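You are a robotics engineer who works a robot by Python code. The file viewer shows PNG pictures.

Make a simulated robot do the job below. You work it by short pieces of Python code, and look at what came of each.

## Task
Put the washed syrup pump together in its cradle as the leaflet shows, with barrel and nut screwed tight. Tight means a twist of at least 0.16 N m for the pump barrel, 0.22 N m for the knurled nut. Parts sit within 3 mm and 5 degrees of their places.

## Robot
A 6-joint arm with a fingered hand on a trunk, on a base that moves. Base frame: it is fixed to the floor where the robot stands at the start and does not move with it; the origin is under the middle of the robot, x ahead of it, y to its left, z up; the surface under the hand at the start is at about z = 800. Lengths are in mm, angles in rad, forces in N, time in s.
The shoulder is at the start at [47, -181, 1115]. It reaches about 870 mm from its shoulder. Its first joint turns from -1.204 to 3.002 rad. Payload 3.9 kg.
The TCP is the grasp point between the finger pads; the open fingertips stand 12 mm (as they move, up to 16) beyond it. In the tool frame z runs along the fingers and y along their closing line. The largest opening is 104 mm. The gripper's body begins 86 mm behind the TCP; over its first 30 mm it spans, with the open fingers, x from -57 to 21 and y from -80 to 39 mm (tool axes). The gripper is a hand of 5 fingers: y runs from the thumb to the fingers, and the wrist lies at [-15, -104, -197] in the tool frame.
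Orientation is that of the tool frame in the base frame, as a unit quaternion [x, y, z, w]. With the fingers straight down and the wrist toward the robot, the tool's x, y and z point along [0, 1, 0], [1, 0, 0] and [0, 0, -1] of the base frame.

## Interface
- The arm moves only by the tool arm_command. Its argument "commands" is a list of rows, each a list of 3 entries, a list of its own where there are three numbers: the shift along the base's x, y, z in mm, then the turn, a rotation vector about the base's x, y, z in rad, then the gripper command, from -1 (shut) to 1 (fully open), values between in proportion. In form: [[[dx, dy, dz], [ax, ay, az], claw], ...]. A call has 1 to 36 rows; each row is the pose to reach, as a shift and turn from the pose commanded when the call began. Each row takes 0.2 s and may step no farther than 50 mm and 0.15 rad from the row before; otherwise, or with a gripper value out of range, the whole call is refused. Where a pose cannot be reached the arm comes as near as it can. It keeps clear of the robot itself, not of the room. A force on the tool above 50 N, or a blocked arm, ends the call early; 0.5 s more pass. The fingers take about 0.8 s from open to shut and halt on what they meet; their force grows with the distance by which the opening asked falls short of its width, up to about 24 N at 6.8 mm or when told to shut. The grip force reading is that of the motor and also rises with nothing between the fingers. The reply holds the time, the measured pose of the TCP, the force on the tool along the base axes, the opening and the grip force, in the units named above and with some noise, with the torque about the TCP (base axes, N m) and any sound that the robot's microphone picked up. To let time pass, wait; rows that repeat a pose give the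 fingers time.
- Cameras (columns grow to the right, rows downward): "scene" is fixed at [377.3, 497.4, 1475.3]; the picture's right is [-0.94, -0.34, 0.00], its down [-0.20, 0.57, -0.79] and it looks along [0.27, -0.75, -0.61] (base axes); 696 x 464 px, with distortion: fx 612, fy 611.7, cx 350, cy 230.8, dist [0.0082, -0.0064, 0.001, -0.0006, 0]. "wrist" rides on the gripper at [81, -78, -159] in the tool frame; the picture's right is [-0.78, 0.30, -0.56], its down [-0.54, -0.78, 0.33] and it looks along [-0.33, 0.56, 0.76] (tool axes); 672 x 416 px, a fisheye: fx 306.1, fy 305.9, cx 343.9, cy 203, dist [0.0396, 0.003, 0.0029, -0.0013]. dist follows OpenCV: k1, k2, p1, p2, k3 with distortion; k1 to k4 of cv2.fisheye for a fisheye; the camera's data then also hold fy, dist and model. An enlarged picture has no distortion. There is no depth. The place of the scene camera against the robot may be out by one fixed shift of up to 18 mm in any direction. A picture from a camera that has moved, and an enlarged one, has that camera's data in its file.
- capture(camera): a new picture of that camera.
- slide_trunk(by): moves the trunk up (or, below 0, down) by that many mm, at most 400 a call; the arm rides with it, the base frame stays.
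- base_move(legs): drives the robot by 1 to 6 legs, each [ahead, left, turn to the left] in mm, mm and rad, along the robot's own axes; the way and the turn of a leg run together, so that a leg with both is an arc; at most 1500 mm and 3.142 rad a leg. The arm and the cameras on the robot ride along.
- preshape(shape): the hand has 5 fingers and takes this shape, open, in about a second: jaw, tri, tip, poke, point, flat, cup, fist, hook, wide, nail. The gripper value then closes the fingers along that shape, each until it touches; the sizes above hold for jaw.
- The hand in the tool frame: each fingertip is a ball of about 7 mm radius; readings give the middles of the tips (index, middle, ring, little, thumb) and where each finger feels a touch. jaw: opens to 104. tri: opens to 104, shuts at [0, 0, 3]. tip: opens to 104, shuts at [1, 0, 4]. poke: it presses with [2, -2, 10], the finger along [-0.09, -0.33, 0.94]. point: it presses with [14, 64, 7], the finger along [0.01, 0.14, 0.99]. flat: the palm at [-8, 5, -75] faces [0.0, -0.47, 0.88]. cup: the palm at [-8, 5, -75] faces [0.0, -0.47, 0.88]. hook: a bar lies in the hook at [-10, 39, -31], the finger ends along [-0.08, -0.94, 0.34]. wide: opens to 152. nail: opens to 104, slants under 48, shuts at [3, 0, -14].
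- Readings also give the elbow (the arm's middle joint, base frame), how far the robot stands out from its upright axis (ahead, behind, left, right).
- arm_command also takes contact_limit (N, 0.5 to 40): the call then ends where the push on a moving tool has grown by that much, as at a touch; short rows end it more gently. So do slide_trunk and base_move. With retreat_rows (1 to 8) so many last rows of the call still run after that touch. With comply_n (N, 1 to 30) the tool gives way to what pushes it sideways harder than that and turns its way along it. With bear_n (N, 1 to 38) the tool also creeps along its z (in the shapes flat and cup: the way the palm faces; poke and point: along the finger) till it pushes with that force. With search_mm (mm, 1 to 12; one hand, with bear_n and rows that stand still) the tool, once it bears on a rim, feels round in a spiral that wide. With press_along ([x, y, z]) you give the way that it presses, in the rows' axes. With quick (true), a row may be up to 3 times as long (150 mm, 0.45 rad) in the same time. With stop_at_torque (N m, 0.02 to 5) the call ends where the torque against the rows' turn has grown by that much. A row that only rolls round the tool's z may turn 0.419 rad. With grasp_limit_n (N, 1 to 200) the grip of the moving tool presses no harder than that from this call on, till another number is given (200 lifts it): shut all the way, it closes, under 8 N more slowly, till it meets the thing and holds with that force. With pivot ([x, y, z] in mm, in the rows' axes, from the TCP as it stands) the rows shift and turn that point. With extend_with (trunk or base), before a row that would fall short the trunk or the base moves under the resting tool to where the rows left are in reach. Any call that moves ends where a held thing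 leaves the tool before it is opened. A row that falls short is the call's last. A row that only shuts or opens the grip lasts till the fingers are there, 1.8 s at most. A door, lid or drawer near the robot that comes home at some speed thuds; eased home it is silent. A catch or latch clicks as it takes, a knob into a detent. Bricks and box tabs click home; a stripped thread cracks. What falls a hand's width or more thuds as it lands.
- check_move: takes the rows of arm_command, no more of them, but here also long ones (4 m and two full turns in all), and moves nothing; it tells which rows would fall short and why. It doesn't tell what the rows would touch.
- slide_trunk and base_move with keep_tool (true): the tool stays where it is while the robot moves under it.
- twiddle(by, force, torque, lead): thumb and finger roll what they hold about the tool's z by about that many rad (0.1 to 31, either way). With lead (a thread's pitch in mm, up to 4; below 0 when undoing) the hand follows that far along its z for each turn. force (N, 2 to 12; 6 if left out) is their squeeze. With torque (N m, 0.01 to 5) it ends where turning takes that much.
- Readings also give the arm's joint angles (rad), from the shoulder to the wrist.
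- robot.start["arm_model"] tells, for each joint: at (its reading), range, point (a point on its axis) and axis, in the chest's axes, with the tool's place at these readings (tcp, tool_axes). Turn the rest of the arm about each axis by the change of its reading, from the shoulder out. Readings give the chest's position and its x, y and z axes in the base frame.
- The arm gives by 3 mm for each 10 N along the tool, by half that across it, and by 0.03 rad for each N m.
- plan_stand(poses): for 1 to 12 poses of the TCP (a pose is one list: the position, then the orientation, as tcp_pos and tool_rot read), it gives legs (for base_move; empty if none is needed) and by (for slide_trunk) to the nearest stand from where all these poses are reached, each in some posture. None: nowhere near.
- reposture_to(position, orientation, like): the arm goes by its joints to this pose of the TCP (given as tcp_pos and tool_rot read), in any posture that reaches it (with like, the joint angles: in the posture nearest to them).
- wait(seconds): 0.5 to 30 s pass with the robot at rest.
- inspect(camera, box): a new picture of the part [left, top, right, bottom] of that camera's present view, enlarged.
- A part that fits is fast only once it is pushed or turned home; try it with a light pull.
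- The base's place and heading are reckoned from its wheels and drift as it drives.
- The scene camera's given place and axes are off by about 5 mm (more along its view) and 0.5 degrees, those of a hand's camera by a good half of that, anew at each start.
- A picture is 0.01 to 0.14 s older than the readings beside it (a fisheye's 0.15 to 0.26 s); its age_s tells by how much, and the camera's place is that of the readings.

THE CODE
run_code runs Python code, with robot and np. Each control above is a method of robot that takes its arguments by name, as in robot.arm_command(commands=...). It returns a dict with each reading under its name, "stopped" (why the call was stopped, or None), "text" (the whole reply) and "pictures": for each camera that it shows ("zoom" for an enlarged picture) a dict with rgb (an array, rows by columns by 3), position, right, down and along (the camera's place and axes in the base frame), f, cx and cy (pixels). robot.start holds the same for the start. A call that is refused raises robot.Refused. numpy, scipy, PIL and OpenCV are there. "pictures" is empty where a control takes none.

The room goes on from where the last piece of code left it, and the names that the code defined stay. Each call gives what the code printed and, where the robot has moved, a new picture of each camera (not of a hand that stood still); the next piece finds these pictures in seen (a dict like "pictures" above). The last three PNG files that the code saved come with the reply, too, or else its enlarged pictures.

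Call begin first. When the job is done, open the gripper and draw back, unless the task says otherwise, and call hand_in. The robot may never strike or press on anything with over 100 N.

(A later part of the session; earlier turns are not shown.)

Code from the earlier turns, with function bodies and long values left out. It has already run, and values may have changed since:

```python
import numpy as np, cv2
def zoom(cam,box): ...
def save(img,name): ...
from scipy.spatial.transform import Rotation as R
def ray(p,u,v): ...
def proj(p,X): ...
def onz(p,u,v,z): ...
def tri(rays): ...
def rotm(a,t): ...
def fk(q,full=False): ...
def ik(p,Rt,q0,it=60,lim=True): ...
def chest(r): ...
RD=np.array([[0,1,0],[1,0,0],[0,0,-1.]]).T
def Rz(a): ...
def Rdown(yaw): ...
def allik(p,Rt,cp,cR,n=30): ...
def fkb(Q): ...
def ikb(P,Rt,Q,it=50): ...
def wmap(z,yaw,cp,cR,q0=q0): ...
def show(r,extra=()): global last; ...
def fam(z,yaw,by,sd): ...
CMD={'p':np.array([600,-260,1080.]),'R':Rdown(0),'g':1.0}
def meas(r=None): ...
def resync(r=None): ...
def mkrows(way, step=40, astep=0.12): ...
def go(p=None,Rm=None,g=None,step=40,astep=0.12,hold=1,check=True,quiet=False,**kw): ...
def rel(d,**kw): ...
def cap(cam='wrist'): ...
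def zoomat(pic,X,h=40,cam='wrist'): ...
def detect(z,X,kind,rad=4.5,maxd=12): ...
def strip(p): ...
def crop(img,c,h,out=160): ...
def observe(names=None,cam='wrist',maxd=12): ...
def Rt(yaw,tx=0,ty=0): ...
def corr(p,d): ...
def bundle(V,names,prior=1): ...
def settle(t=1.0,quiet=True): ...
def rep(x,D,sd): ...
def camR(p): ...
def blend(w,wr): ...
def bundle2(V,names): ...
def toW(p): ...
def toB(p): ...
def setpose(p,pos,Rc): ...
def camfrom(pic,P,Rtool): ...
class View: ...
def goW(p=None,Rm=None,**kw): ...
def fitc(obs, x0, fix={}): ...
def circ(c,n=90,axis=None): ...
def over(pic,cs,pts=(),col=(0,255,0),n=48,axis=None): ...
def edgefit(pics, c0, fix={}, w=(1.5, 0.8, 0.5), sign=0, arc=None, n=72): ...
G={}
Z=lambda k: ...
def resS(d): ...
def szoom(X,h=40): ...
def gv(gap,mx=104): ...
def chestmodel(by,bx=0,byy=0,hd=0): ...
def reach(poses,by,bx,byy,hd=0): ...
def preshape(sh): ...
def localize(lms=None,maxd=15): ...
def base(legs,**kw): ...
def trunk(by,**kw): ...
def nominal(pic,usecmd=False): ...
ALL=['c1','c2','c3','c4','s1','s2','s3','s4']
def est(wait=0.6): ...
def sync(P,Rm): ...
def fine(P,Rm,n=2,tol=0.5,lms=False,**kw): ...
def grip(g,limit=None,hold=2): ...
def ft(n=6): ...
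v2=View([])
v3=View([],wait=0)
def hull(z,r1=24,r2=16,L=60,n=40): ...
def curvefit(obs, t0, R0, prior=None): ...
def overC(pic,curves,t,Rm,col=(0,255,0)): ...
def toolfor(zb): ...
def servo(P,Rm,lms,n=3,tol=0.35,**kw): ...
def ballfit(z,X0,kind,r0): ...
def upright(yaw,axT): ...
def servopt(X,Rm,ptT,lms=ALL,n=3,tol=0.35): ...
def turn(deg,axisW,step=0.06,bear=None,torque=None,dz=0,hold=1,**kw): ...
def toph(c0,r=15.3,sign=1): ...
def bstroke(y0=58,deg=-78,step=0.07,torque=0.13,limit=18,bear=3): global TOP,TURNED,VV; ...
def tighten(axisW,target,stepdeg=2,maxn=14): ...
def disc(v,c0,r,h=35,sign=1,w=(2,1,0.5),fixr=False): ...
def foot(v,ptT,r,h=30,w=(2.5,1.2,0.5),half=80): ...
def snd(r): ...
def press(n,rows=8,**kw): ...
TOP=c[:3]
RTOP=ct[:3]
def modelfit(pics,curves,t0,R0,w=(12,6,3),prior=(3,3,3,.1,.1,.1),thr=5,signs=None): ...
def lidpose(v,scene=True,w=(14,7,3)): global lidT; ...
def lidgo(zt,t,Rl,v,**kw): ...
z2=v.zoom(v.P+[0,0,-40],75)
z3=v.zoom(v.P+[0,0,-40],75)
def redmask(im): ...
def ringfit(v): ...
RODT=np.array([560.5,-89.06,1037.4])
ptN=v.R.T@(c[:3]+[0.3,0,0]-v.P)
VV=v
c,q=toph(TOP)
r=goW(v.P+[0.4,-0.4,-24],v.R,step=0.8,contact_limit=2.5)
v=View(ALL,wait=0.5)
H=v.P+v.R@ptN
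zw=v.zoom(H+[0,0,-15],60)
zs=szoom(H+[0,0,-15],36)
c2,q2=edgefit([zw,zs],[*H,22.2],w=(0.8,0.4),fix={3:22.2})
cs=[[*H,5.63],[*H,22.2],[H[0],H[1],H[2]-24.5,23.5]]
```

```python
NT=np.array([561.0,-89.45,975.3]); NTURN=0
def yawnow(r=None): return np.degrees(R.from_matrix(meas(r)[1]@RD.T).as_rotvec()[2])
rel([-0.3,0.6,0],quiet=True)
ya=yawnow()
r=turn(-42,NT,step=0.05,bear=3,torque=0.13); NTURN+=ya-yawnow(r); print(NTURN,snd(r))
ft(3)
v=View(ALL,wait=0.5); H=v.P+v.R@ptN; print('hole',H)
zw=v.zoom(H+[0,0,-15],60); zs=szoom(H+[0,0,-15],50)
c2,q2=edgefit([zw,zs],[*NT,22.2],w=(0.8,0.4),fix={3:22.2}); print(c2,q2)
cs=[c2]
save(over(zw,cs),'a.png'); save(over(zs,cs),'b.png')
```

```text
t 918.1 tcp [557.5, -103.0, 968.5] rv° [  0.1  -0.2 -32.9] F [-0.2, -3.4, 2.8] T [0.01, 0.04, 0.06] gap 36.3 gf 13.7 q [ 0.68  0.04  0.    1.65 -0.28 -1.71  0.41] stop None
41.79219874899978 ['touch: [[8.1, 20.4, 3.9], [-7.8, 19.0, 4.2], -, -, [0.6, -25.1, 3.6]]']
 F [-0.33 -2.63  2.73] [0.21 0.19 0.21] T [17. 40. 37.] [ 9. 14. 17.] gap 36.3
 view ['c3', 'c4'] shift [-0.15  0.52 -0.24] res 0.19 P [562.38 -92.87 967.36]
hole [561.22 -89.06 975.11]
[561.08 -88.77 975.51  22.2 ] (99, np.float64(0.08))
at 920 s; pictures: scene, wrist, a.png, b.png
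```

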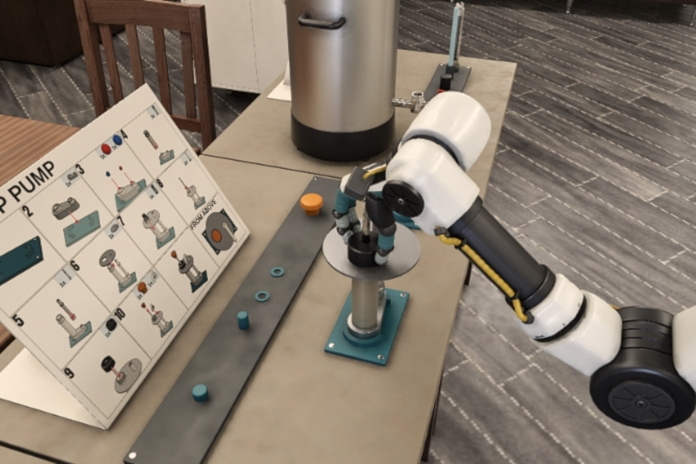

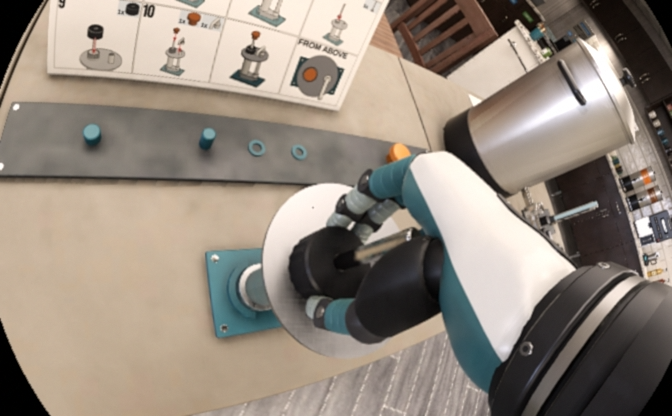

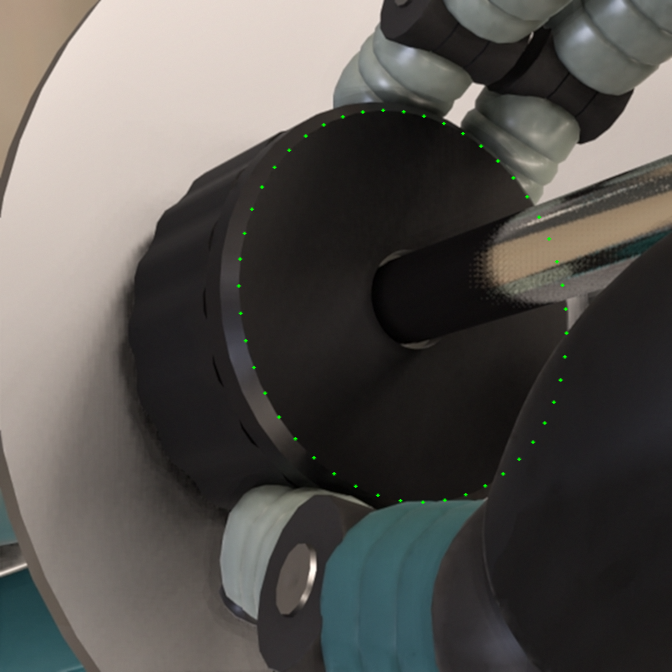

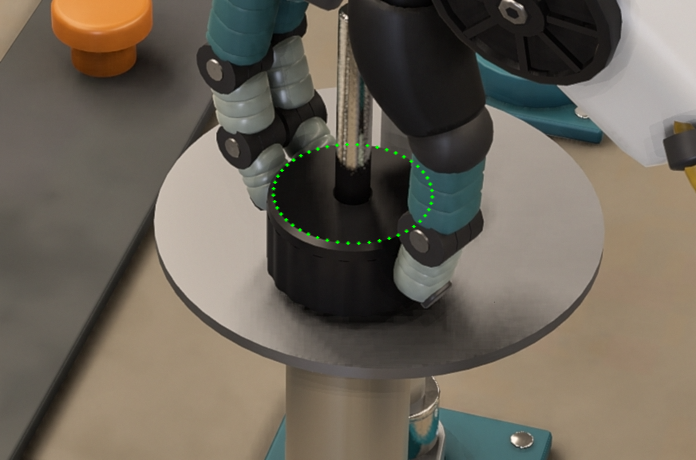

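```python
OFFN=np.array([1.5,-1.0,-6.0])
def nutmeas(v):
    zw=v.zoom(NT+[0,0,-5],60); zs=szoom(NT,32)
    c,q=edgefit([zw,zs],[*NT,22.2],w=(1.0,0.6,0.4),fix={3:22.2}); return c,q,zw,zs
def nstroke(y0=56,deg=-88,step=0.06,torque=0.13,limit=18,bear=3):
    global NT,VV,NTURN,ZW,ZS
    g_=robot.arm_command(commands=[[[0,0,0],[0,0,0],gv(64)]]*2); CMD['g']=gv(64); globals()['last']=g_
    Pe,Re=est(0.5); sync(Pe,Re)
    goW(NT-Rt(y0)@OFFN,Rt(y0),quiet=True,astep=0.14)
    VV=View(ALL,wait=0.8,verbose=False); c,q,ZW,ZS=nutmeas(VV)
    if np.linalg.norm(c[:3]-NT)<2.5: NT=c[:3]
    else: print('BAD FIT',c)
    e=NT-(VV.P+VV.R@OFFN); print('nut',NT,q,'turned',round(NTURN),'err',e,list(VV.obs))
    sync(VV.P,VV.R)
    if np.abs(e[:2]).max()>0.8 or abs(e[2])>1.5: goW(VV.P+e*0.85,VV.R,quiet=True)
    r=robot.arm_command(commands=[[[0,0,0],[0,0,0],-1]]*3,grasp_limit_n=limit); CMD['g']=-1
    print('   gripped F',r.get('mean force'),r['contact_force'],'tips',r['fingertips'][0],r['fingertips'][1],r['fingertips'][4])
    ya=yawnow(r)
    r=turn(deg,NT,step=step,bear=bear,torque=torque)
    NTURN+=ya-yawnow(r)
    if r.get('sound'): print('SOUND',r['sound'])
    return r
r=nstroke()
save(over(ZW,[[*NT,22.2]]),'a.png'); save(over(ZS,[[*NT,22.2]]),'b.png')
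```

```text
nut [561.09 -89.71 974.91] (100, np.float64(0.12)) turned 42 err [-0.22  0.54 -0.84] ['c2', 'c3']
   gripped F [0.03, -0.33, 0.09] [-0.9, -0.2, 0.3] tips [9.1, 25.4, 4.7] [-8.7, 25.0, 2.9] [0.0, -29.5, 2.8]
t 933.3 tcp [555.6, -103.0, 968.3] rv° [ -0.2  -0.1 -33.2] F [0.2, -1.1, 3.5] T [-0.03, -0.08, 0.06] gap 36.2 gf 18.1 q [ 0.68  0.04  0.    1.66 -0.3  -1.71  0.41] stop None
at 933 s; pictures: scene, wrist, a.png, b.png
```

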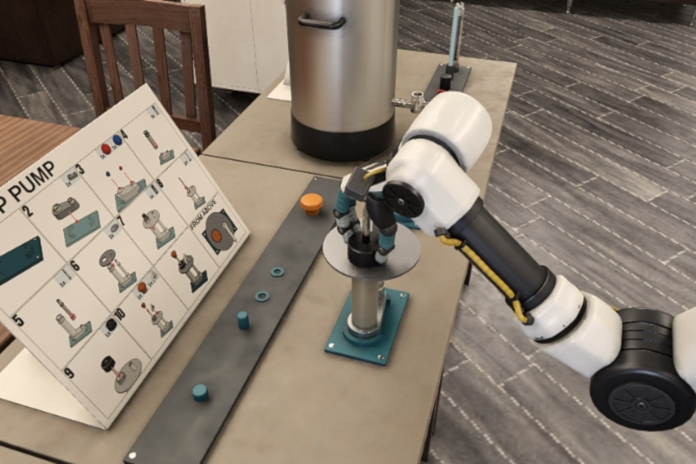

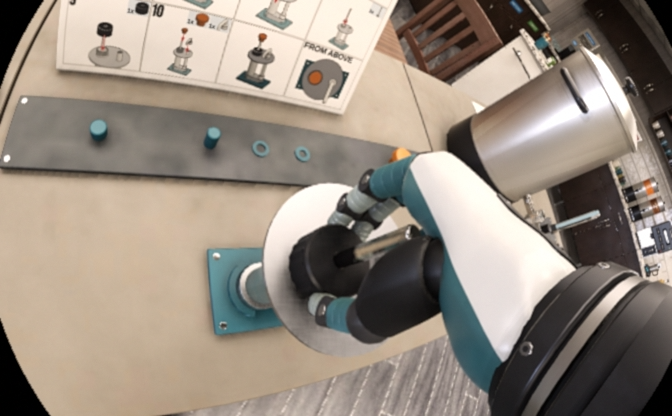

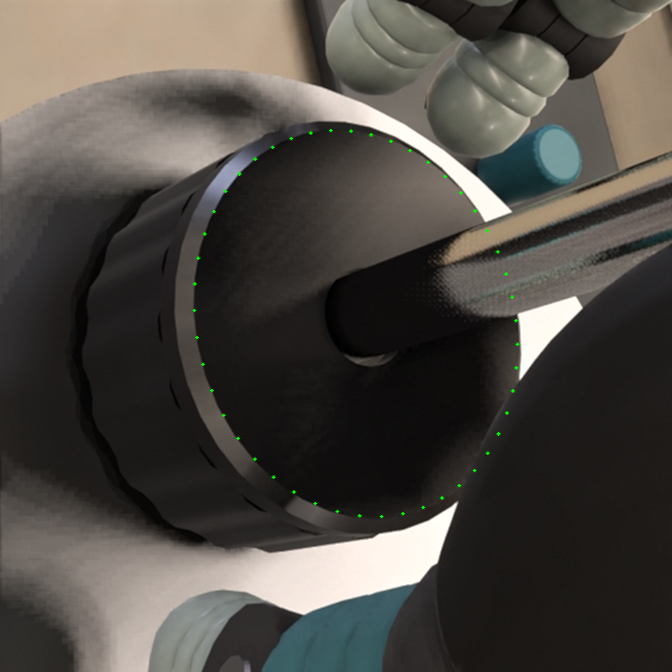

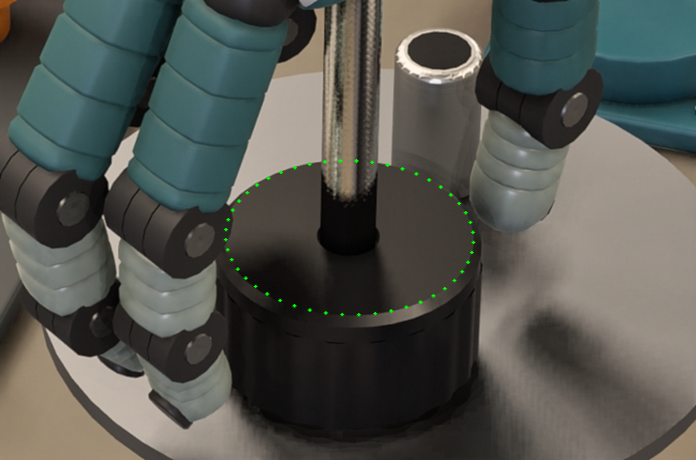

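```python
for i in range(4):
    r=nstroke()
    if r['stopped']: break
print(NTURN)
save(over(ZW,[[*NT,22.2]]),'a.png'); save(over(ZS,[[*NT,22.2]]),'b.png')
```

```text
nut [561.11 -89.79 974.37] (97, np.float64(0.14)) turned 130 err [ 0.02  0.01 -1.64] ['c2', 'c3']
   gripped F [0.45, 0.3, -0.04] [0.6, 0.7, -0.1] tips [8.5, 25.2, 3.3] [-8.5, 24.7, 4.2] [-0.5, -29.7, 2.9]
t 947.2 tcp [555.9, -103.2, 967.1] rv° [  0.1  -0.2 -33. ] F [2.2, -0.7, 4.5] T [0.03, -0.01, 0.04] gap 35.9 gf 17.6 q [ 0.67  0.04  0.    1.66 -0.29 -1.71  0.41] stop None
nut [560.88 -89.41 974.42] (93, np.float64(0.13)) turned 218 err [ 0.04 -0.49  2.3 ] ['c2', 'c3']
   gripped F [0.35, 0.29, 0.11] [0.9, 1.0, -0.8] tips [8.7, 23.7, 4.3] [-8.8, 23.3, 4.0] [1.1, -30.9, 2.7]
t 961.7 tcp [556.7, -103.3, 967.2] rv° [ -0.2  -0.5 -32.9] F [0.9, -3.1, 3.2] T [0.01, 0.02, 0.03] gap 35.5 gf 18.4 q [ 0.67  0.04  0.    1.66 -0.29 -1.7   0.41] stop None
nut [560.77 -89.47 973.97] (104, np.float64(0.1)) turned 306 err [-0.34 -3.05  0.86] ['c2', 'c3']
   gripped F [0.26, 0.08, 0.15] [0.3, -1.1, 0.2] tips [9.5, 25.1, 3.7] [-8.5, 24.6, 4.7] [0.6, -29.7, 3.1]
t 976.3 tcp [555.3, -101.7, 965.9] rv° [  0.2   0.2 -33. ] F [1.9, -0.3, 3.0] T [-0.02, -0.05, 0.02] gap 36.4 gf 17.3 q [ 0.68  0.04  0.    1.66 -0.28 -1.71  0.41] stop None
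nut [560.75 -89.28 973.71] (91, np.float64(0.14)) turned 393 err [-1.16 -0.22 -0.78] ['c2', 'c3']
   gripped F [0.34, 0.42, 0.17] [0.7, 1.9, 0.6] tips [9.3, 25.2, 3.7] [-7.8, 23.7, 4.3] [0.0, -30.9, 2.8]
t 990.3 tcp [556.0, -103.3, 965.5] rv° [ -0.3  -0.3 -33.5] F [1.7, -1.1, 2.8] T [-0.02, -0.07, 0.05] gap 37.2 gf 17.5 q [ 0.67  0.03  0.    1.66 -0.3  -1.7   0.42] stop None
481.4924980866037
at 990 s; pictures: scene, wrist, a.png, b.png
```

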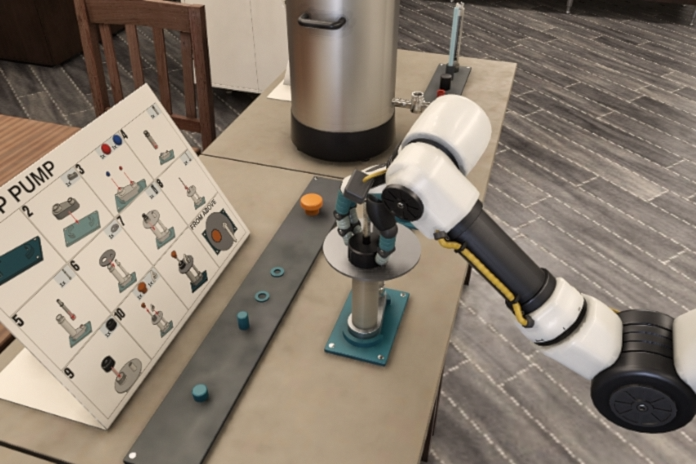

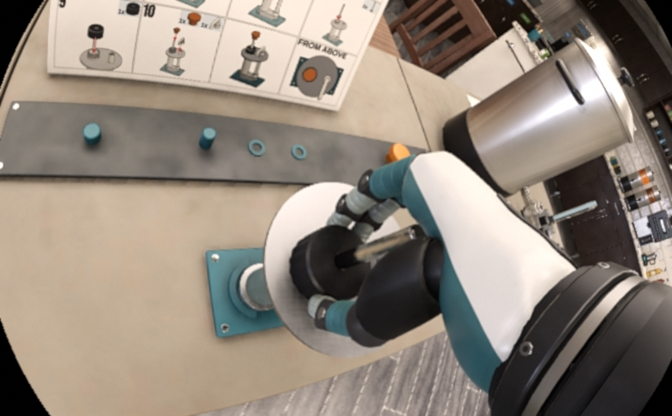

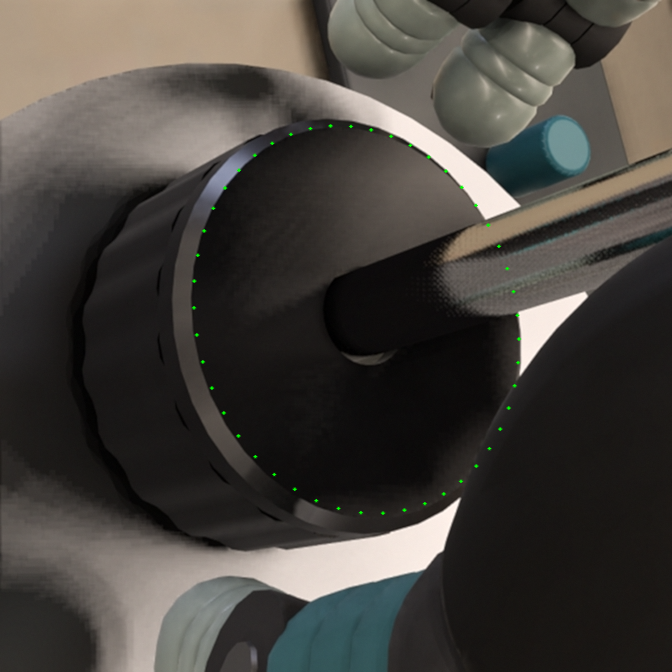

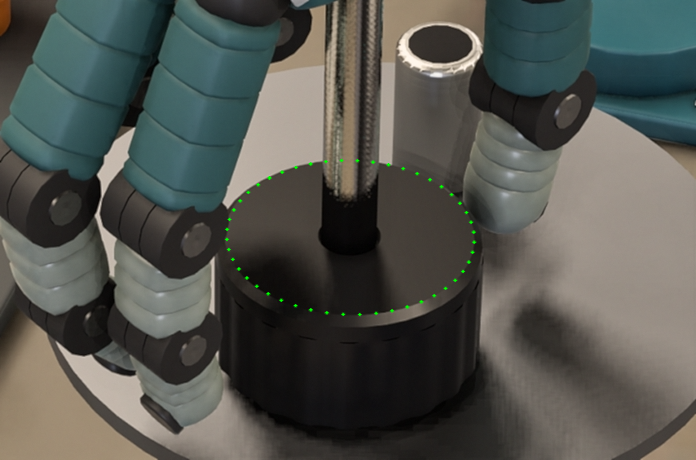

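```python
for i in range(4):
    r=nstroke(step=0.046,torque=0.13)
    if r['stopped']: break
print(NTURN)
save(over(ZW,[[*NT,22.2]]),'a.png'); save(over(ZS,[[*NT,22.2]]),'b.png')
```

```text
nut [560.63 -89.17 973.34] (83, np.float64(0.14)) turned 481 err [-0.76  0.05 -1.09] ['c2', 'c3']
   gripped F [0.39, 0.01, -0.05] [0.8, 0.2, -0.8] tips [8.9, 24.9, 4.0] [-8.5, 24.1, 3.9] [-1.5, -30.5, 3.7]
t 1005.4 tcp [554.4, -103.4, 967.2] rv° [  0.2  -0.2 -33. ] F [1.7, -1.1, 4.1] T [-0.02, -0.03, 0.03] gap 37.3 gf 18.3 q [ 0.67  0.04  0.    1.66 -0.28 -1.71  0.41] stop None
nut [560.5  -88.83 973.02] (94, np.float64(0.18)) turned 570 err [-1.65  0.11 -0.09] ['c2', 'c3']
   gripped F [-0.08, 0.01, 0.01] [-0.5, -0.9, 0.6] tips [9.2, 25.4, 4.0] [-8.4, 24.1, 4.4] [-0.7, -30.1, 3.4]
t 1020.7 tcp [554.9, -101.5, 967.2] rv° [  0.2  -0.3 -33.3] F [1.0, -1.4, 3.1] T [-0.03, -0.09, 0.02] gap 36.6 gf 18.2 q [ 0.67  0.04  0.    1.66 -0.29 -1.71  0.42] stop None
nut [560.42 -89.02 972.56] (87, np.float64(0.16)) turned 658 err [-0.88 -0.31  0.75] ['c2', 'c3']
   gripped F [0.39, 0.27, -0.05] [1.0, 0.8, -1.0] tips [8.8, 25.3, 4.0] [-8.8, 24.0, 4.6] [-0.1, -30.4, 3.4]
t 1035.9 tcp [554.7, -102.8, 964.9] rv° [  0.1  -0.2 -32.9] F [1.1, -1.9, 3.9] T [-0.04, 0.01, 0.05] gap 37.4 gf 18.1 q [ 0.67  0.04  0.    1.66 -0.28 -1.7   0.41] stop None
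nut [560.37 -89.26 971.88] (97, np.float64(0.1)) turned 745 err [-0.76 -0.4   2.62] ['c2', 'c3']
   gripped F [0.09, 0.0, 0.01] [1.4, -1.5, -0.4] tips [9.4, 25.9, 4.4] [-8.7, 24.7, 3.8] [0.1, -29.8, 3.1]
t 1052.7 tcp [554.0, -102.3, 963.8] rv° [ -0.1  -0.2 -33.5] F [0.7, -1.8, 2.9] T [-0.02, 0.01, 0.03] gap 37.6 gf 17.5 q [ 0.67  0.04  0.    1.66 -0.3  -1.7   0.42] stop None
833.6332790327014
at 1053 s; pictures: scene, wrist, a.png, b.png
```

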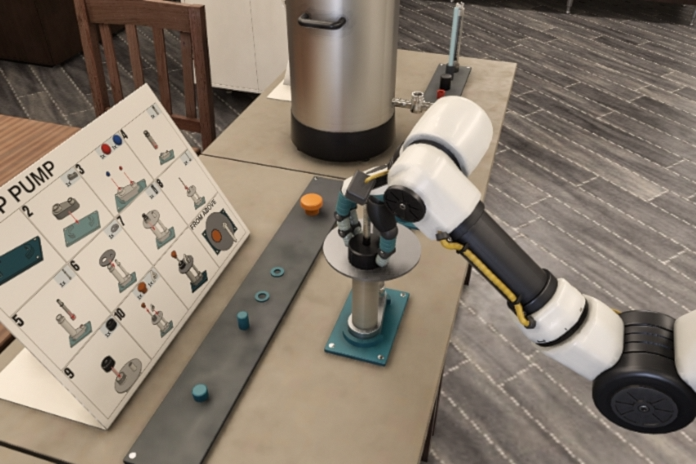

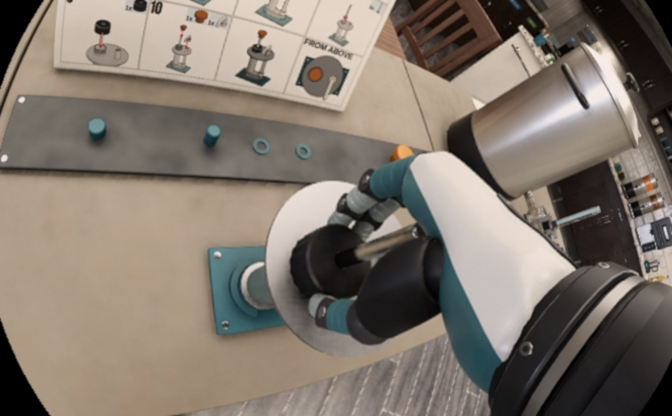

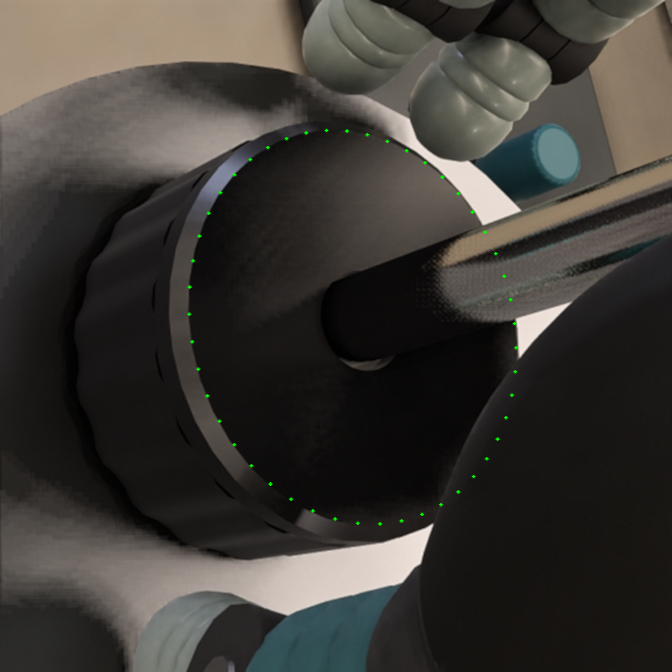

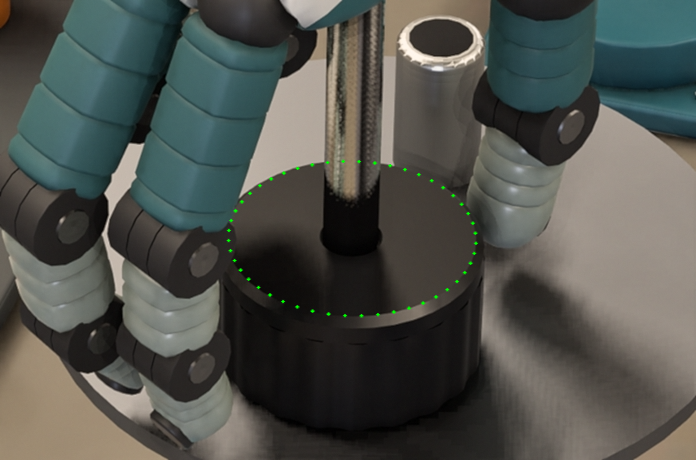

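```python
for i in range(4):
    r=nstroke(step=0.046,torque=0.13,limit=20)
    if r['stopped']: break
print(NTURN)
ft(4)
save(over(ZW,[[*NT,22.2]]),'a.png'); save(over(ZS,[[*NT,22.2]]),'b.png')
```

```text
nut [560.12 -88.59 971.95] (93, np.float64(0.15)) turned 834 err [ 0.22  1.51 -1.16] ['c2', 'c3']
   gripped F [0.4, 0.55, 0.0] [1.3, 1.9, 0.1] tips [7.9, 23.8, 3.9] [-9.0, 24.2, 4.0] [-0.5, -30.5, 3.0]
t 1068.1 tcp [555.3, -101.3, 964.1] rv° [ -0.6  -0.1 -32.9] F [2.1, -2.9, 2.9] T [-0.03, -0.06, 0.03] gap 35.1 gf 19.9 q [ 0.67  0.03  0.    1.66 -0.3  -1.7   0.4 ] stop None
nut [560.   -88.96 971.26] (98, np.float64(0.16)) turned 921 err [ 0.23 -1.41  1.08] ['c2', 'c3']
   gripped F [-0.23, 0.18, 0.12] [-0.6, 1.9, -0.7] tips [9.6, 24.2, 3.8] [-9.9, 24.6, 4.7] [0.5, -30.4, 3.7]
t 1084.9 tcp [554.2, -101.3, 965.0] rv° [  0.1  -0.1 -33.3] F [1.3, 0.4, 2.7] T [-0.03, 0.03, 0.04] gap 36.1 gf 20.2 q [ 0.67  0.04  0.    1.66 -0.29 -1.7   0.42] stop None
nut [560.14 -88.85 970.96] (97, np.float64(0.12)) turned 1009 err [-0.77  0.46 -0.35] ['c2', 'c3']
   gripped F [-0.25, 0.24, 0.3] [-0.9, 0.7, 0.5] tips [9.5, 26.6, 4.3] [-10.3, 24.9, 3.3] [-0.2, -30.1, 2.9]
t 1100.8 tcp [554.3, -101.7, 963.5] rv° [  0.2  -0.1 -32.6] F [1.5, -0.1, 2.3] T [0.0, -0.01, 0.11] gap 36.9 gf 20.0 q [ 0.67  0.04  0.    1.67 -0.28 -1.71  0.41] stop None
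nut [560.15 -88.55 970.97] (88, np.float64(0.16)) turned 1097 err [-0.32 -0.88 -0.33] ['c2', 'c3']
   gripped F [0.41, 0.15, -0.05] [-0.1, -0.3, 0.6] tips [9.0, 24.7, 4.0] [-9.0, 24.0, 4.7] [-0.1, -30.3, 2.4]
t 1111.0 tcp [556.3, -99.2, 964.5] rv° [-0.1 -0.1 47.9] F [0.9, 0.6, 0.5] T [0.05, -0.01, 0.16] gap 35.9 gf 19.4 q [ 0.78  0.39  0.    1.52  0.87 -1.78 -0.66] stop stopped in row 4: the torque grew by the amount asked; the commanded pose is now the measured one
1103.7172360931302
 F [1.4  0.8  0.18] [0.07 0.12 0.28] T [ 25. -18. 152.] [27. 11.  4.] gap 36.3
at 1113 s; pictures: scene, wrist, a.png, b.png
```

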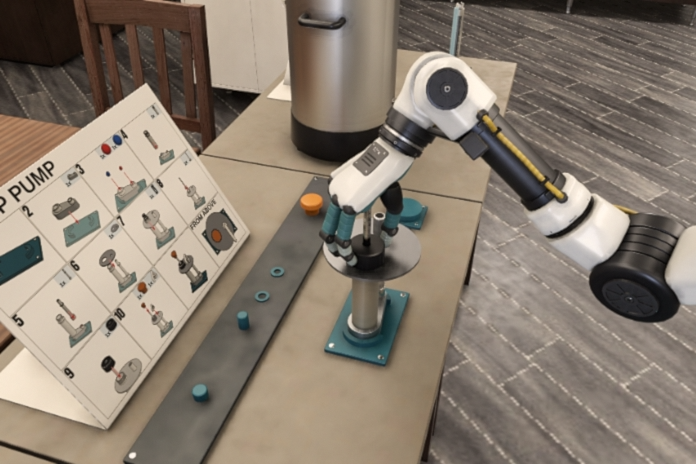

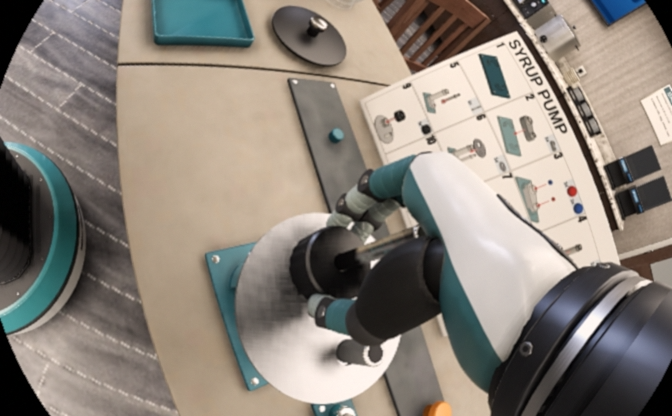

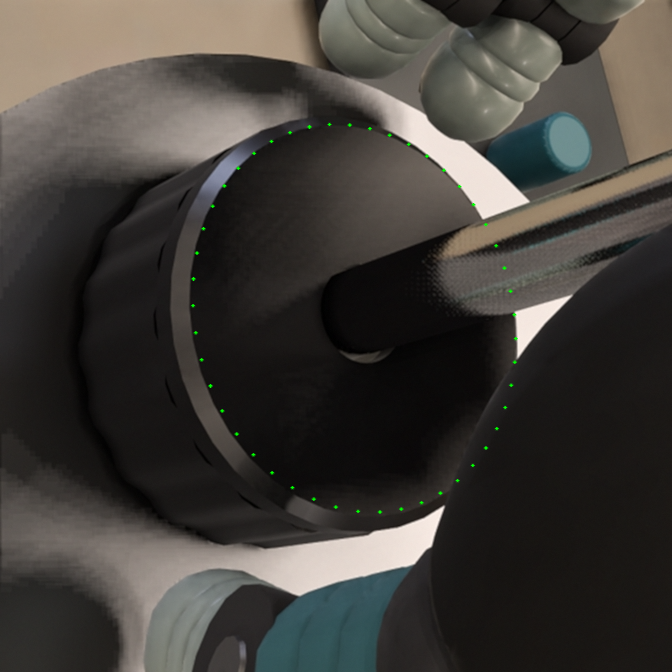

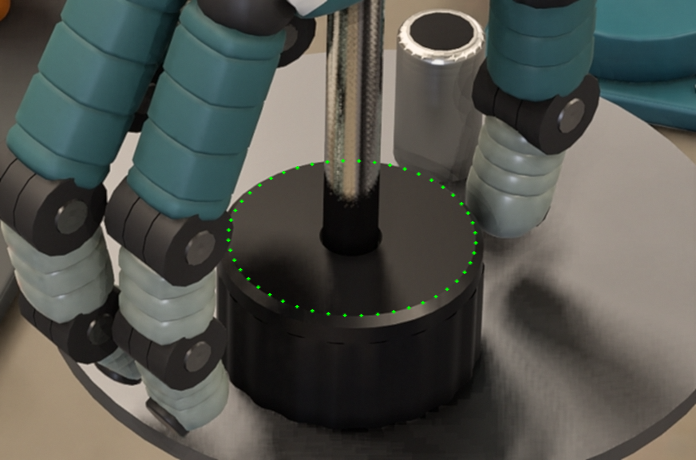

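```python
r=tighten(NT,0.285,stepdeg=2,maxn=12)
ft(8)
```

```text
yaw 46.0 Tz [0.17, 0.18, 0.17, 0.19] mean 0.177 F [2.5, 0.7, 3.6] tips [9.0, 24.7, 4.0] [0.7, -30.0, 3.0] None None
yaw 43.8 Tz [0.23, 0.24, 0.2, 0.19] mean 0.215 F [1.8, -1.6, 2.6] tips [9.0, 24.7, 4.0] [-0.4, -29.7, 2.4] None None
yaw 42.1 Tz [0.25, 0.23, 0.25, 0.24] mean 0.242 F [2.6, 0.0, 3.4] tips [9.0, 24.7, 4.0] [-0.4, -29.7, 2.4] None None
yaw 40.1 Tz [0.22, 0.26, 0.22, 0.23] mean 0.232 F [1.9, 0.0, 2.6] tips [9.0, 24.7, 4.0] [-0.4, -29.7, 2.4] None None
yaw 38.0 Tz [0.22, 0.22, 0.23, 0.26] mean 0.233 F [2.1, 0.6, 3.1] tips [9.0, 24.7, 4.0] [-0.1, -29.4, 2.9] None None
yaw 36.3 Tz [0.25, 0.26, 0.24, 0.25] mean 0.250 F [1.2, -1.4, 1.5] tips [9.0, 24.7, 4.0] [-0.1, -29.4, 2.9] None None
yaw 34.3 Tz [0.29, 0.28, 0.25, 0.31] mean 0.283 F [2.1, -0.2, 0.1] tips [9.0, 24.7, 4.0] [1.0, -30.2, 2.1] None None
yaw 31.9 Tz [0.32, 0.31, 0.32, 0.31] mean 0.315 F [2.5, 1.6, 0.1] tips [9.0, 24.7, 4.0] [0.8, -28.6, 2.4] None None
 F [ 1.89  1.21 -0.29] [0.31 0.27 0.48] T [  85. -104.  274.] [16. 19. 34.] gap 34.9
at 1137 s; pictures: scene, wrist
```

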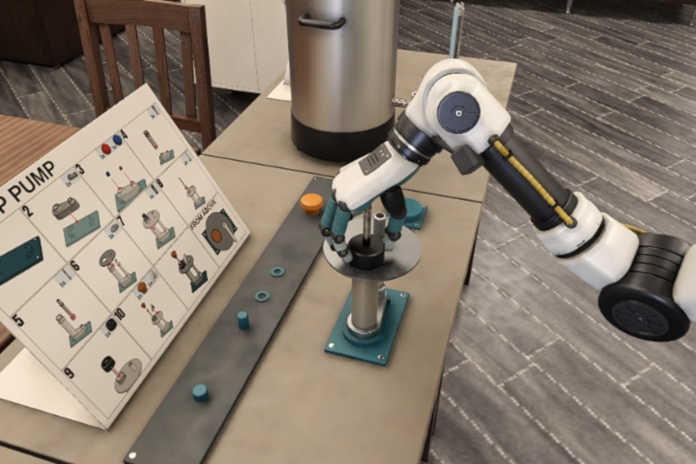

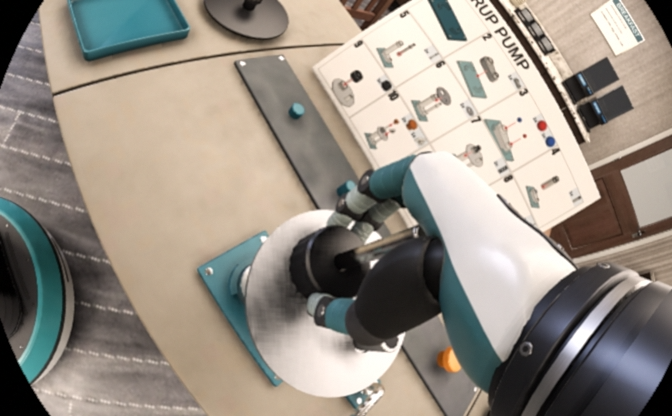

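```python
grip(gv(64),hold=2)
Pe,Re=est(0.6); sync(Pe,Re)
goW(Pe+[0,0,25],Re,step=5,contact_limit=5,quiet=True)
goW([560.5,-89,1065],Rt(10),step=15)
VV=View(ALL,wait=0.8)
c,q,ZW,ZS=nutmeas(VV); print('nut',c,q); NT=c[:3]
zs=szoom(RODT,20); zw=VV.zoom(RODT,20)
c,q=edgefit([zs,zw],[*RODT,3.2],w=(1.0,0.5)); print('rod',c,q)
zs2=szoom(RTOP[:3],20); zw2=VV.zoom(RTOP[:3],25)
c3_,q=edgefit([zs2,zw2],[*RTOP[:3],6.14],sign=1,w=(2,1.0,0.5)); print('riser',c3_,q)
save(np.hstack([over(zs,[c]),over(zs2,[c3_])]),'a.png'); save(np.hstack([over(zw,[c]),over(zw2,[c3_])]),'b.png')
save(szoom([561,-110,900],120)['rgb'],'c.png')
```

```text
t 1138.1 tcp [555.3, -100.1, 964.7] rv° [-0.6  0.1 31.4] F [-0.5, -0.3, -0.9] T [-0.02, -0.05, 0.01] gap 64.9 gf 0.1 q [ 0.7   0.36  0.    1.65  0.7  -1.72 -0.4 ] stop None
   tips [[8.2, 39.1, 4.2], [-9.6, 39.7, 3.7], [-25.0, -6.5, -56.4]] [0.8, -40.6, 3.1] touch None
t 1142.1 tcp [556.3, -100.2, 1065.5] rv° [0.3 0.  8.9] F [0.8, 0.0, -0.9] T [0.01, 0.01, 0.0] gap 64.9 gf 0.0 q [ 0.87  0.27  0.    1.75  0.41 -1.92 -0.05] stop None
 view ['c3', 'c4'] shift [ 0.22  0.51 -0.13] res 0.33 P [ 561.74  -88.27 1064.84]
nut [561.19 -88.68 970.85  22.2 ] (110, np.float64(0.17))
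rod [ 561.14  -88.8  1037.36    3.13] (127, np.float64(0.15))
riser [ 562.3  -149.33  974.25    6.13] (94, np.float64(0.05))
at 1143 s; pictures: scene, wrist, a.png, b.png, c.png
```

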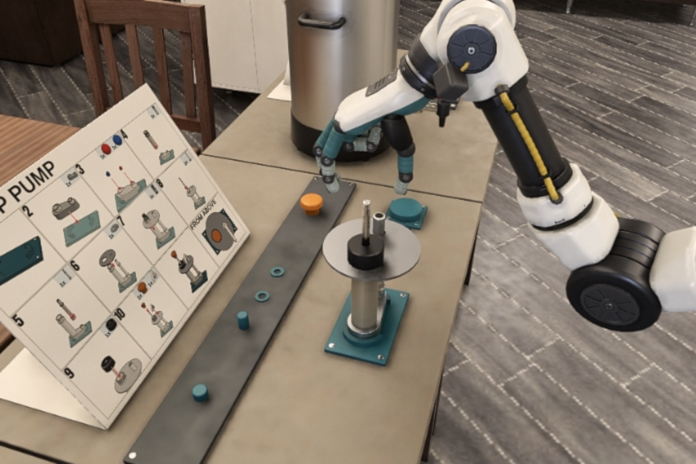

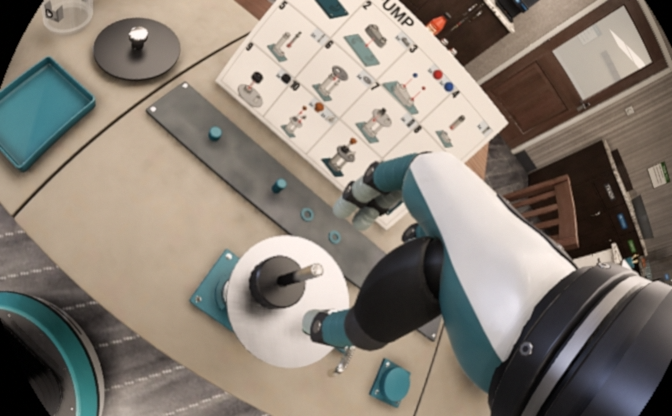

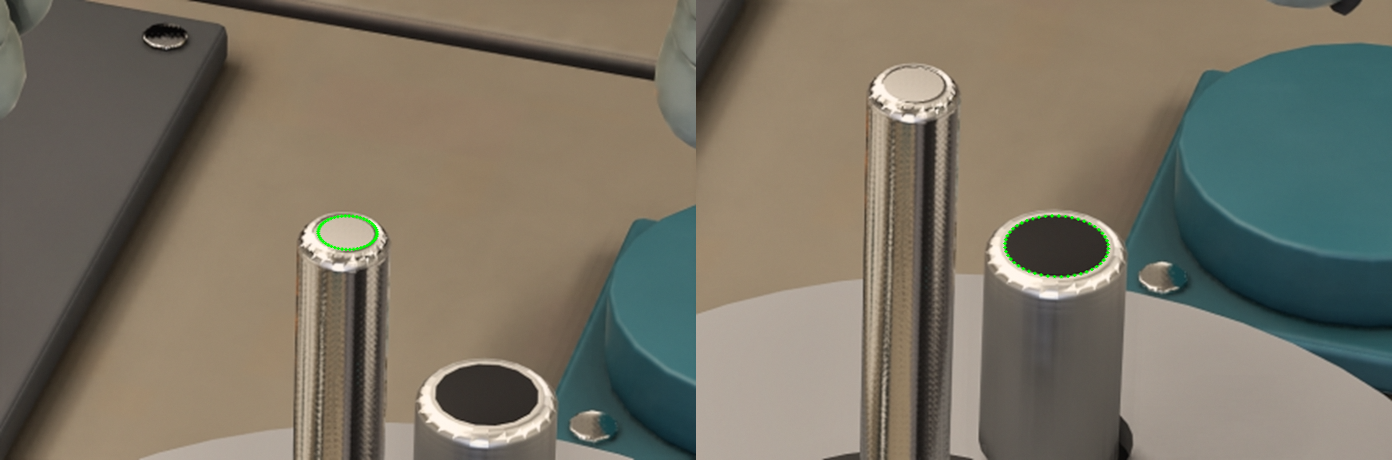

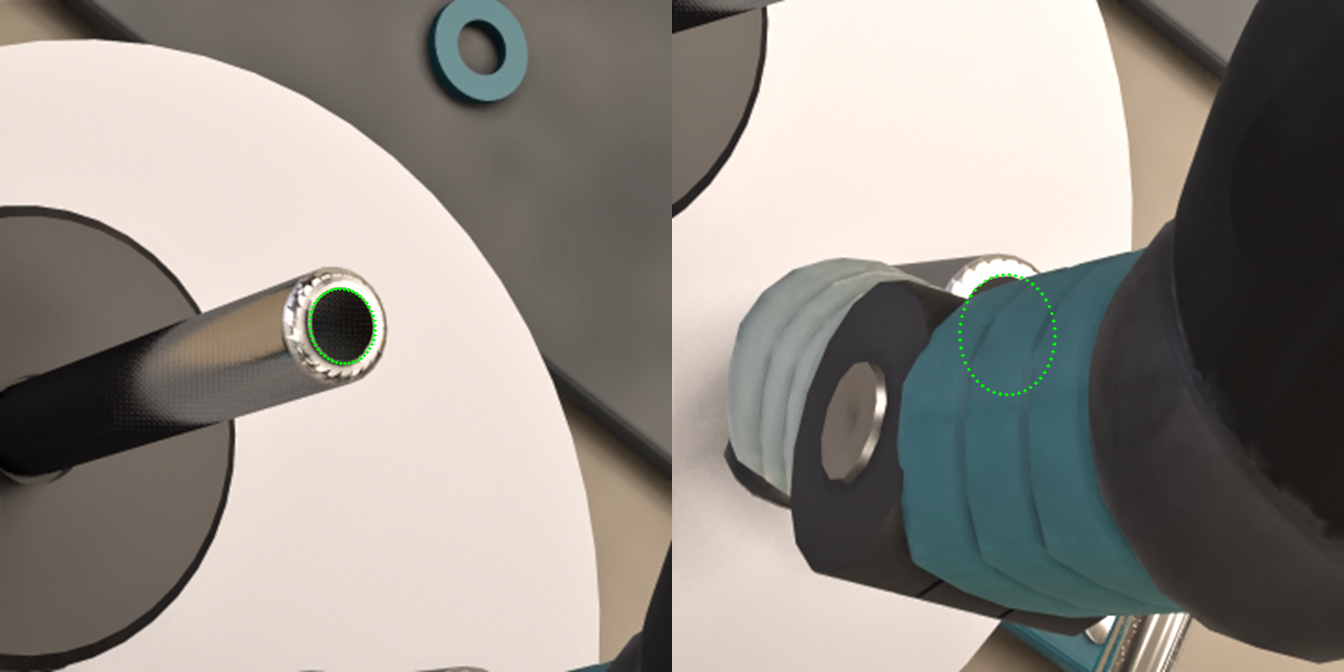

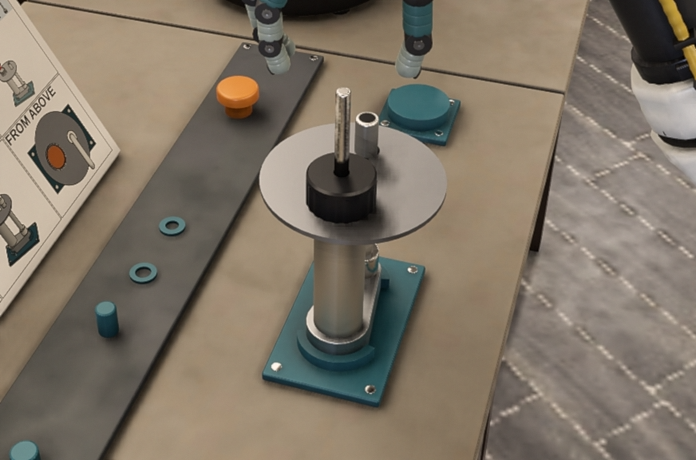

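```python
RODT=np.array([561.14,-88.8,1037.36]); RTOP=np.array([562.3,-149.33,974.25])
print([ (j.get('at'),j.get('range')) for j in robot.start['arm_model']['joints']] if isinstance(robot.start['arm_model'],dict) and 'joints' in robot.start['arm_model'] else robot.start['arm_model'])
for (bx,byy,hd) in [(20,60,0),(20,20,0),(30,0,0.1)]:
    print(bx,byy,hd)
    reach([([606,-259,h],Rt(65)) for h in (823,900,1020)]+[([562,-149,h],Rt(65)) for h in (1020,975)],103,bx,byy,hd)
```

```text
{'at': [0.14469, 2.38237, 0.0, 2.23891, 1.72055, -0.59236, 0.87179], 'range': [[-1.15192, 2.96706], [-0.40143, 2.56563], [0.0, 0.0], [0.03491, 2.51327], [-2.86234, 2.86234], [-2.00713, 2.00713], [-3.00197, 3.00197]], 'point': [[38.5, -108.0, 1.3], [38.5, -177.7, 1.5], [28.0, -245.8, 73.0], [33.1, -404.7, 244.1], [130.6, -379.6, 231.5], [337.4, -331.5, 196.8], [376.4, -331.8, 158.0]], 'axis': [[-0.0005, -1.0, 0.0032], [-0.9894, 0.0, -0.1453], [0.0, 0.0, 0.0], [-0.0997, 0.7276, 0.6787], [0.8421, 0.425, -0.332], [0.5389, -0.641, 0.5465], [0.7095, -0.0042, -0.7047]], 'slides': [False, False, False, False, False, False, False], 'tcp': [468.9, -317.6, 16.4], 'tool_axes': [[0.0007, 1.0, -0.0053], [0.9898, 0.0001, 0.1426], [0.1426, -0.0053, -0.9898]]}
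20 60 0
   [ 606 -259  823] e 0.000 [ 0.83  0.36  0.    0.94  0.89 -1.58 -1.28] elbow [ 285. -239. 1029.] wrist [ 576. -360. 1020.]
   [ 606 -259  900] e 0.000 [ 0.85  0.4   0.    1.14  0.93 -1.74 -1.12] elbow [ 286. -250. 1038.] wrist [ 576. -360. 1097.]
   [ 606 -259 1020] e 0.000 [ 1.01  0.43  0.    1.26  0.98 -1.95 -0.94] elbow [ 310. -259. 1081.] wrist [ 576. -360. 1217.]
   [ 562 -149 1020] e 0.039 [ 0.82  0.26  0.    1.71  0.94 -2.01 -0.65] elbow [ 290. -206. 1019.] wrist [ 532. -250. 1217.]
   [ 562 -149  975] e 0.000 [ 0.73  0.25  0.    1.69  0.89 -1.96 -0.73] elbow [ 272. -203.  999.] wrist [ 532. -250. 1172.]
20 20 0
   [ 606 -259  823] e 0.000 [ 0.77  0.3   0.    1.07  0.84 -1.59 -1.19] elbow [ 277. -259. 1010.] wrist [ 576. -360. 1020.]
   [ 606 -259  900] e 0.000 [ 0.81  0.33  0.    1.25  0.88 -1.75 -1.05] elbow [ 283. -269. 1022.] wrist [ 576. -360. 1097.]
   [ 606 -259 1020] e 0.000 [ 0.97  0.36  0.    1.36  0.95 -1.96 -0.87] elbow [ 311. -277. 1066.] wrist [ 576. -360. 1217.]
   [ 562 -149 1020] e 0.078 [ 0.82  0.13  0.    1.73  0.82 -2.01 -0.64] elbow [ 296. -206. 1014.] wrist [ 531. -250. 1218.]
   [ 562 -149  975] e 0.000 [ 0.73  0.12  0.    1.71  0.78 -1.99 -0.72] elbow [ 277. -203.  993.] wrist [ 532. -250. 1172.]
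30 0 0.1
   [ 606 -259  823] e 0.000 [ 0.59  0.42  0.    1.31  0.96 -1.58 -1.05] elbow [ 269. -295.  986.] wrist [ 576. -360. 1020.]
   [ 606 -259  900] e 0.000 [ 0.65  0.47  0.    1.47  1.02 -1.72 -0.9 ] elbow [ 279. -309. 1002.] wrist [ 576. -360. 1097.]
   [ 606 -259 1020] e 0.000 [ 0.83  0.52  0.    1.56  1.1  -1.92 -0.71] elbow [ 313. -319. 1046.] wrist [ 576. -360. 1217.]
   [ 562 -149 1020] e 0.042 [ 0.72  0.27  0.    1.89  0.93 -2.01 -0.5 ] elbow [ 305. -243.  998.] wrist [ 531. -250. 1217.]
   [ 562 -149  975] e 0.000 [ 0.63  0.25  0.    1.87  0.88 -1.96 -0.58] elbow [ 283. -241.  978.] wrist [ 532. -250. 1172.]
at 1143 s; pictures: none, as the robot has not moved
```

```python
sync(VV.P,VV.R)
goW([565,-95,1072],Rt(10),g=gv(52),quiet=True)
base([[32,-140,0]])
v=localize(ALL)
Pe,Re=est(0.5); sync(Pe,Re)
goW([615,-270,1030],Rt(30),quiet=True)
goW([625,-275,930],Rt(40))
v1=View(ALL,wait=0.8)
SP=G['spout']
z1=v1.zoom([585,-259,828],55)
save(over(z1,[SP,[SP[0],SP[1],808,12.2]]),'a.png')
```

```text
t 1145.6 tcp [585.8, -255.2, 1069.8] rv° [-0.1  0.1  8.6] F [0.1, -0.7, 0.7] T [0.02, -0.02, 0.02] gap 50.9 gf 0.1 q [ 0.89  0.29  0.    1.72  0.41 -1.92 -0.06] stop None ('robot x, y, heading', [18.8, 63.7, -0.029])
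 localize with ['c2', 's4']
 shift [ 1.92  2.96 -0.71] turn° 0.04 res [ 0.12 -0.   -0.17  0.02] BT 1.06 [5.43 3.51 0.  ]
t 1150.5 tcp [614.7, -289.5, 928.6] rv° [-0.2  0.  38.8] F [0.0, -0.6, -0.2] T [-0.01, 0.0, 0.01] gap 50.9 gf 0.0 q [ 0.82  0.41  0.    1.3   0.79 -1.61 -0.7 ] stop None
 view ['c1', 'c2', 's3'] shift [-0.79 -0.4   0.77] res 0.17 P [ 624.49 -275.04  930.28]
at 1151 s; pictures: scene, wrist, a.png
```

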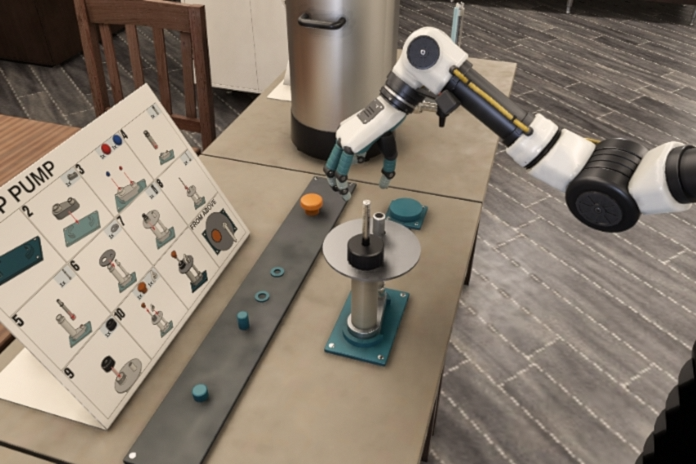

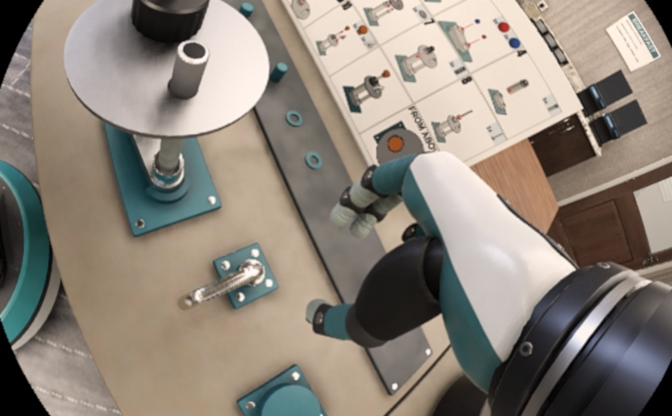

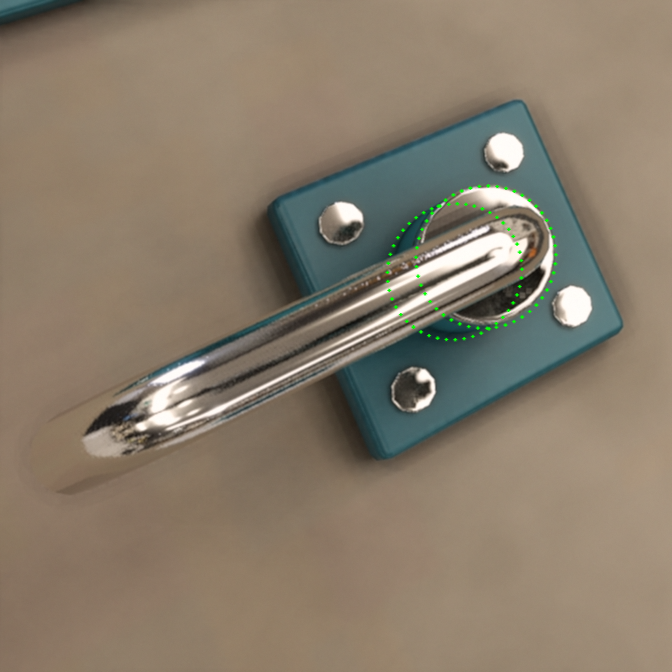

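```python
sync(v1.P,v1.R)
goW([665,-370,880],Rt(55))
v2=View(ALL,wait=0.8)
z2=v2.zoom([585,-259,828],55)
save(over(z2,[SP,[SP[0],SP[1],808,12.2]]),'a.png')
z2b=v2.zoom([606,-259,822],30); save(z2b['rgb'],'b.png')
sync(v2.P,v2.R)
goW([665,-300,880],Rt(0))
v3=View(ALL,wait=0.8)
z3=v3.zoom([585,-259,828],55)
save(over(z3,[SP,[SP[0],SP[1],808,12.2]]),'c.png')
```

```text
Traceback (most recent call last):
  File "code141", line 2, in <module>
    goW([665,-370,880],Rt(55))
    ~~~^^^^^^^^^^^^^^^^^^^^^^^
  File "code26", line 46, in goW
    return go(None if p is None else toB(p),None if Rm is None else Rz(BT['th']).T@Rm,**kw)
  File "code17", line 30, in go
    if 'would fall short' in t: raise RuntimeError(t)
                                ^^^^^^^^^^^^^^^^^^^^^
RuntimeError: would fall short: row 2, 3, 4 (row 2: the arm is stretched; short by 5.0 mm and 0.017 rad; the last pose is in reach with the trunk moved by -150.0 mm; with extend_with the robot looks for a place from which the rows are in reach)
fingertips at the last pose, as now bent (base frame): [[667.0, -354.0, 876.0], [680.0, -364.0, 876.0], [670.0, -405.0, 935.0], [678.0, -413.0, 942.0], [634.0, -413.0, 877.0]]
at 1151 s; pictures: scene, wrist
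```

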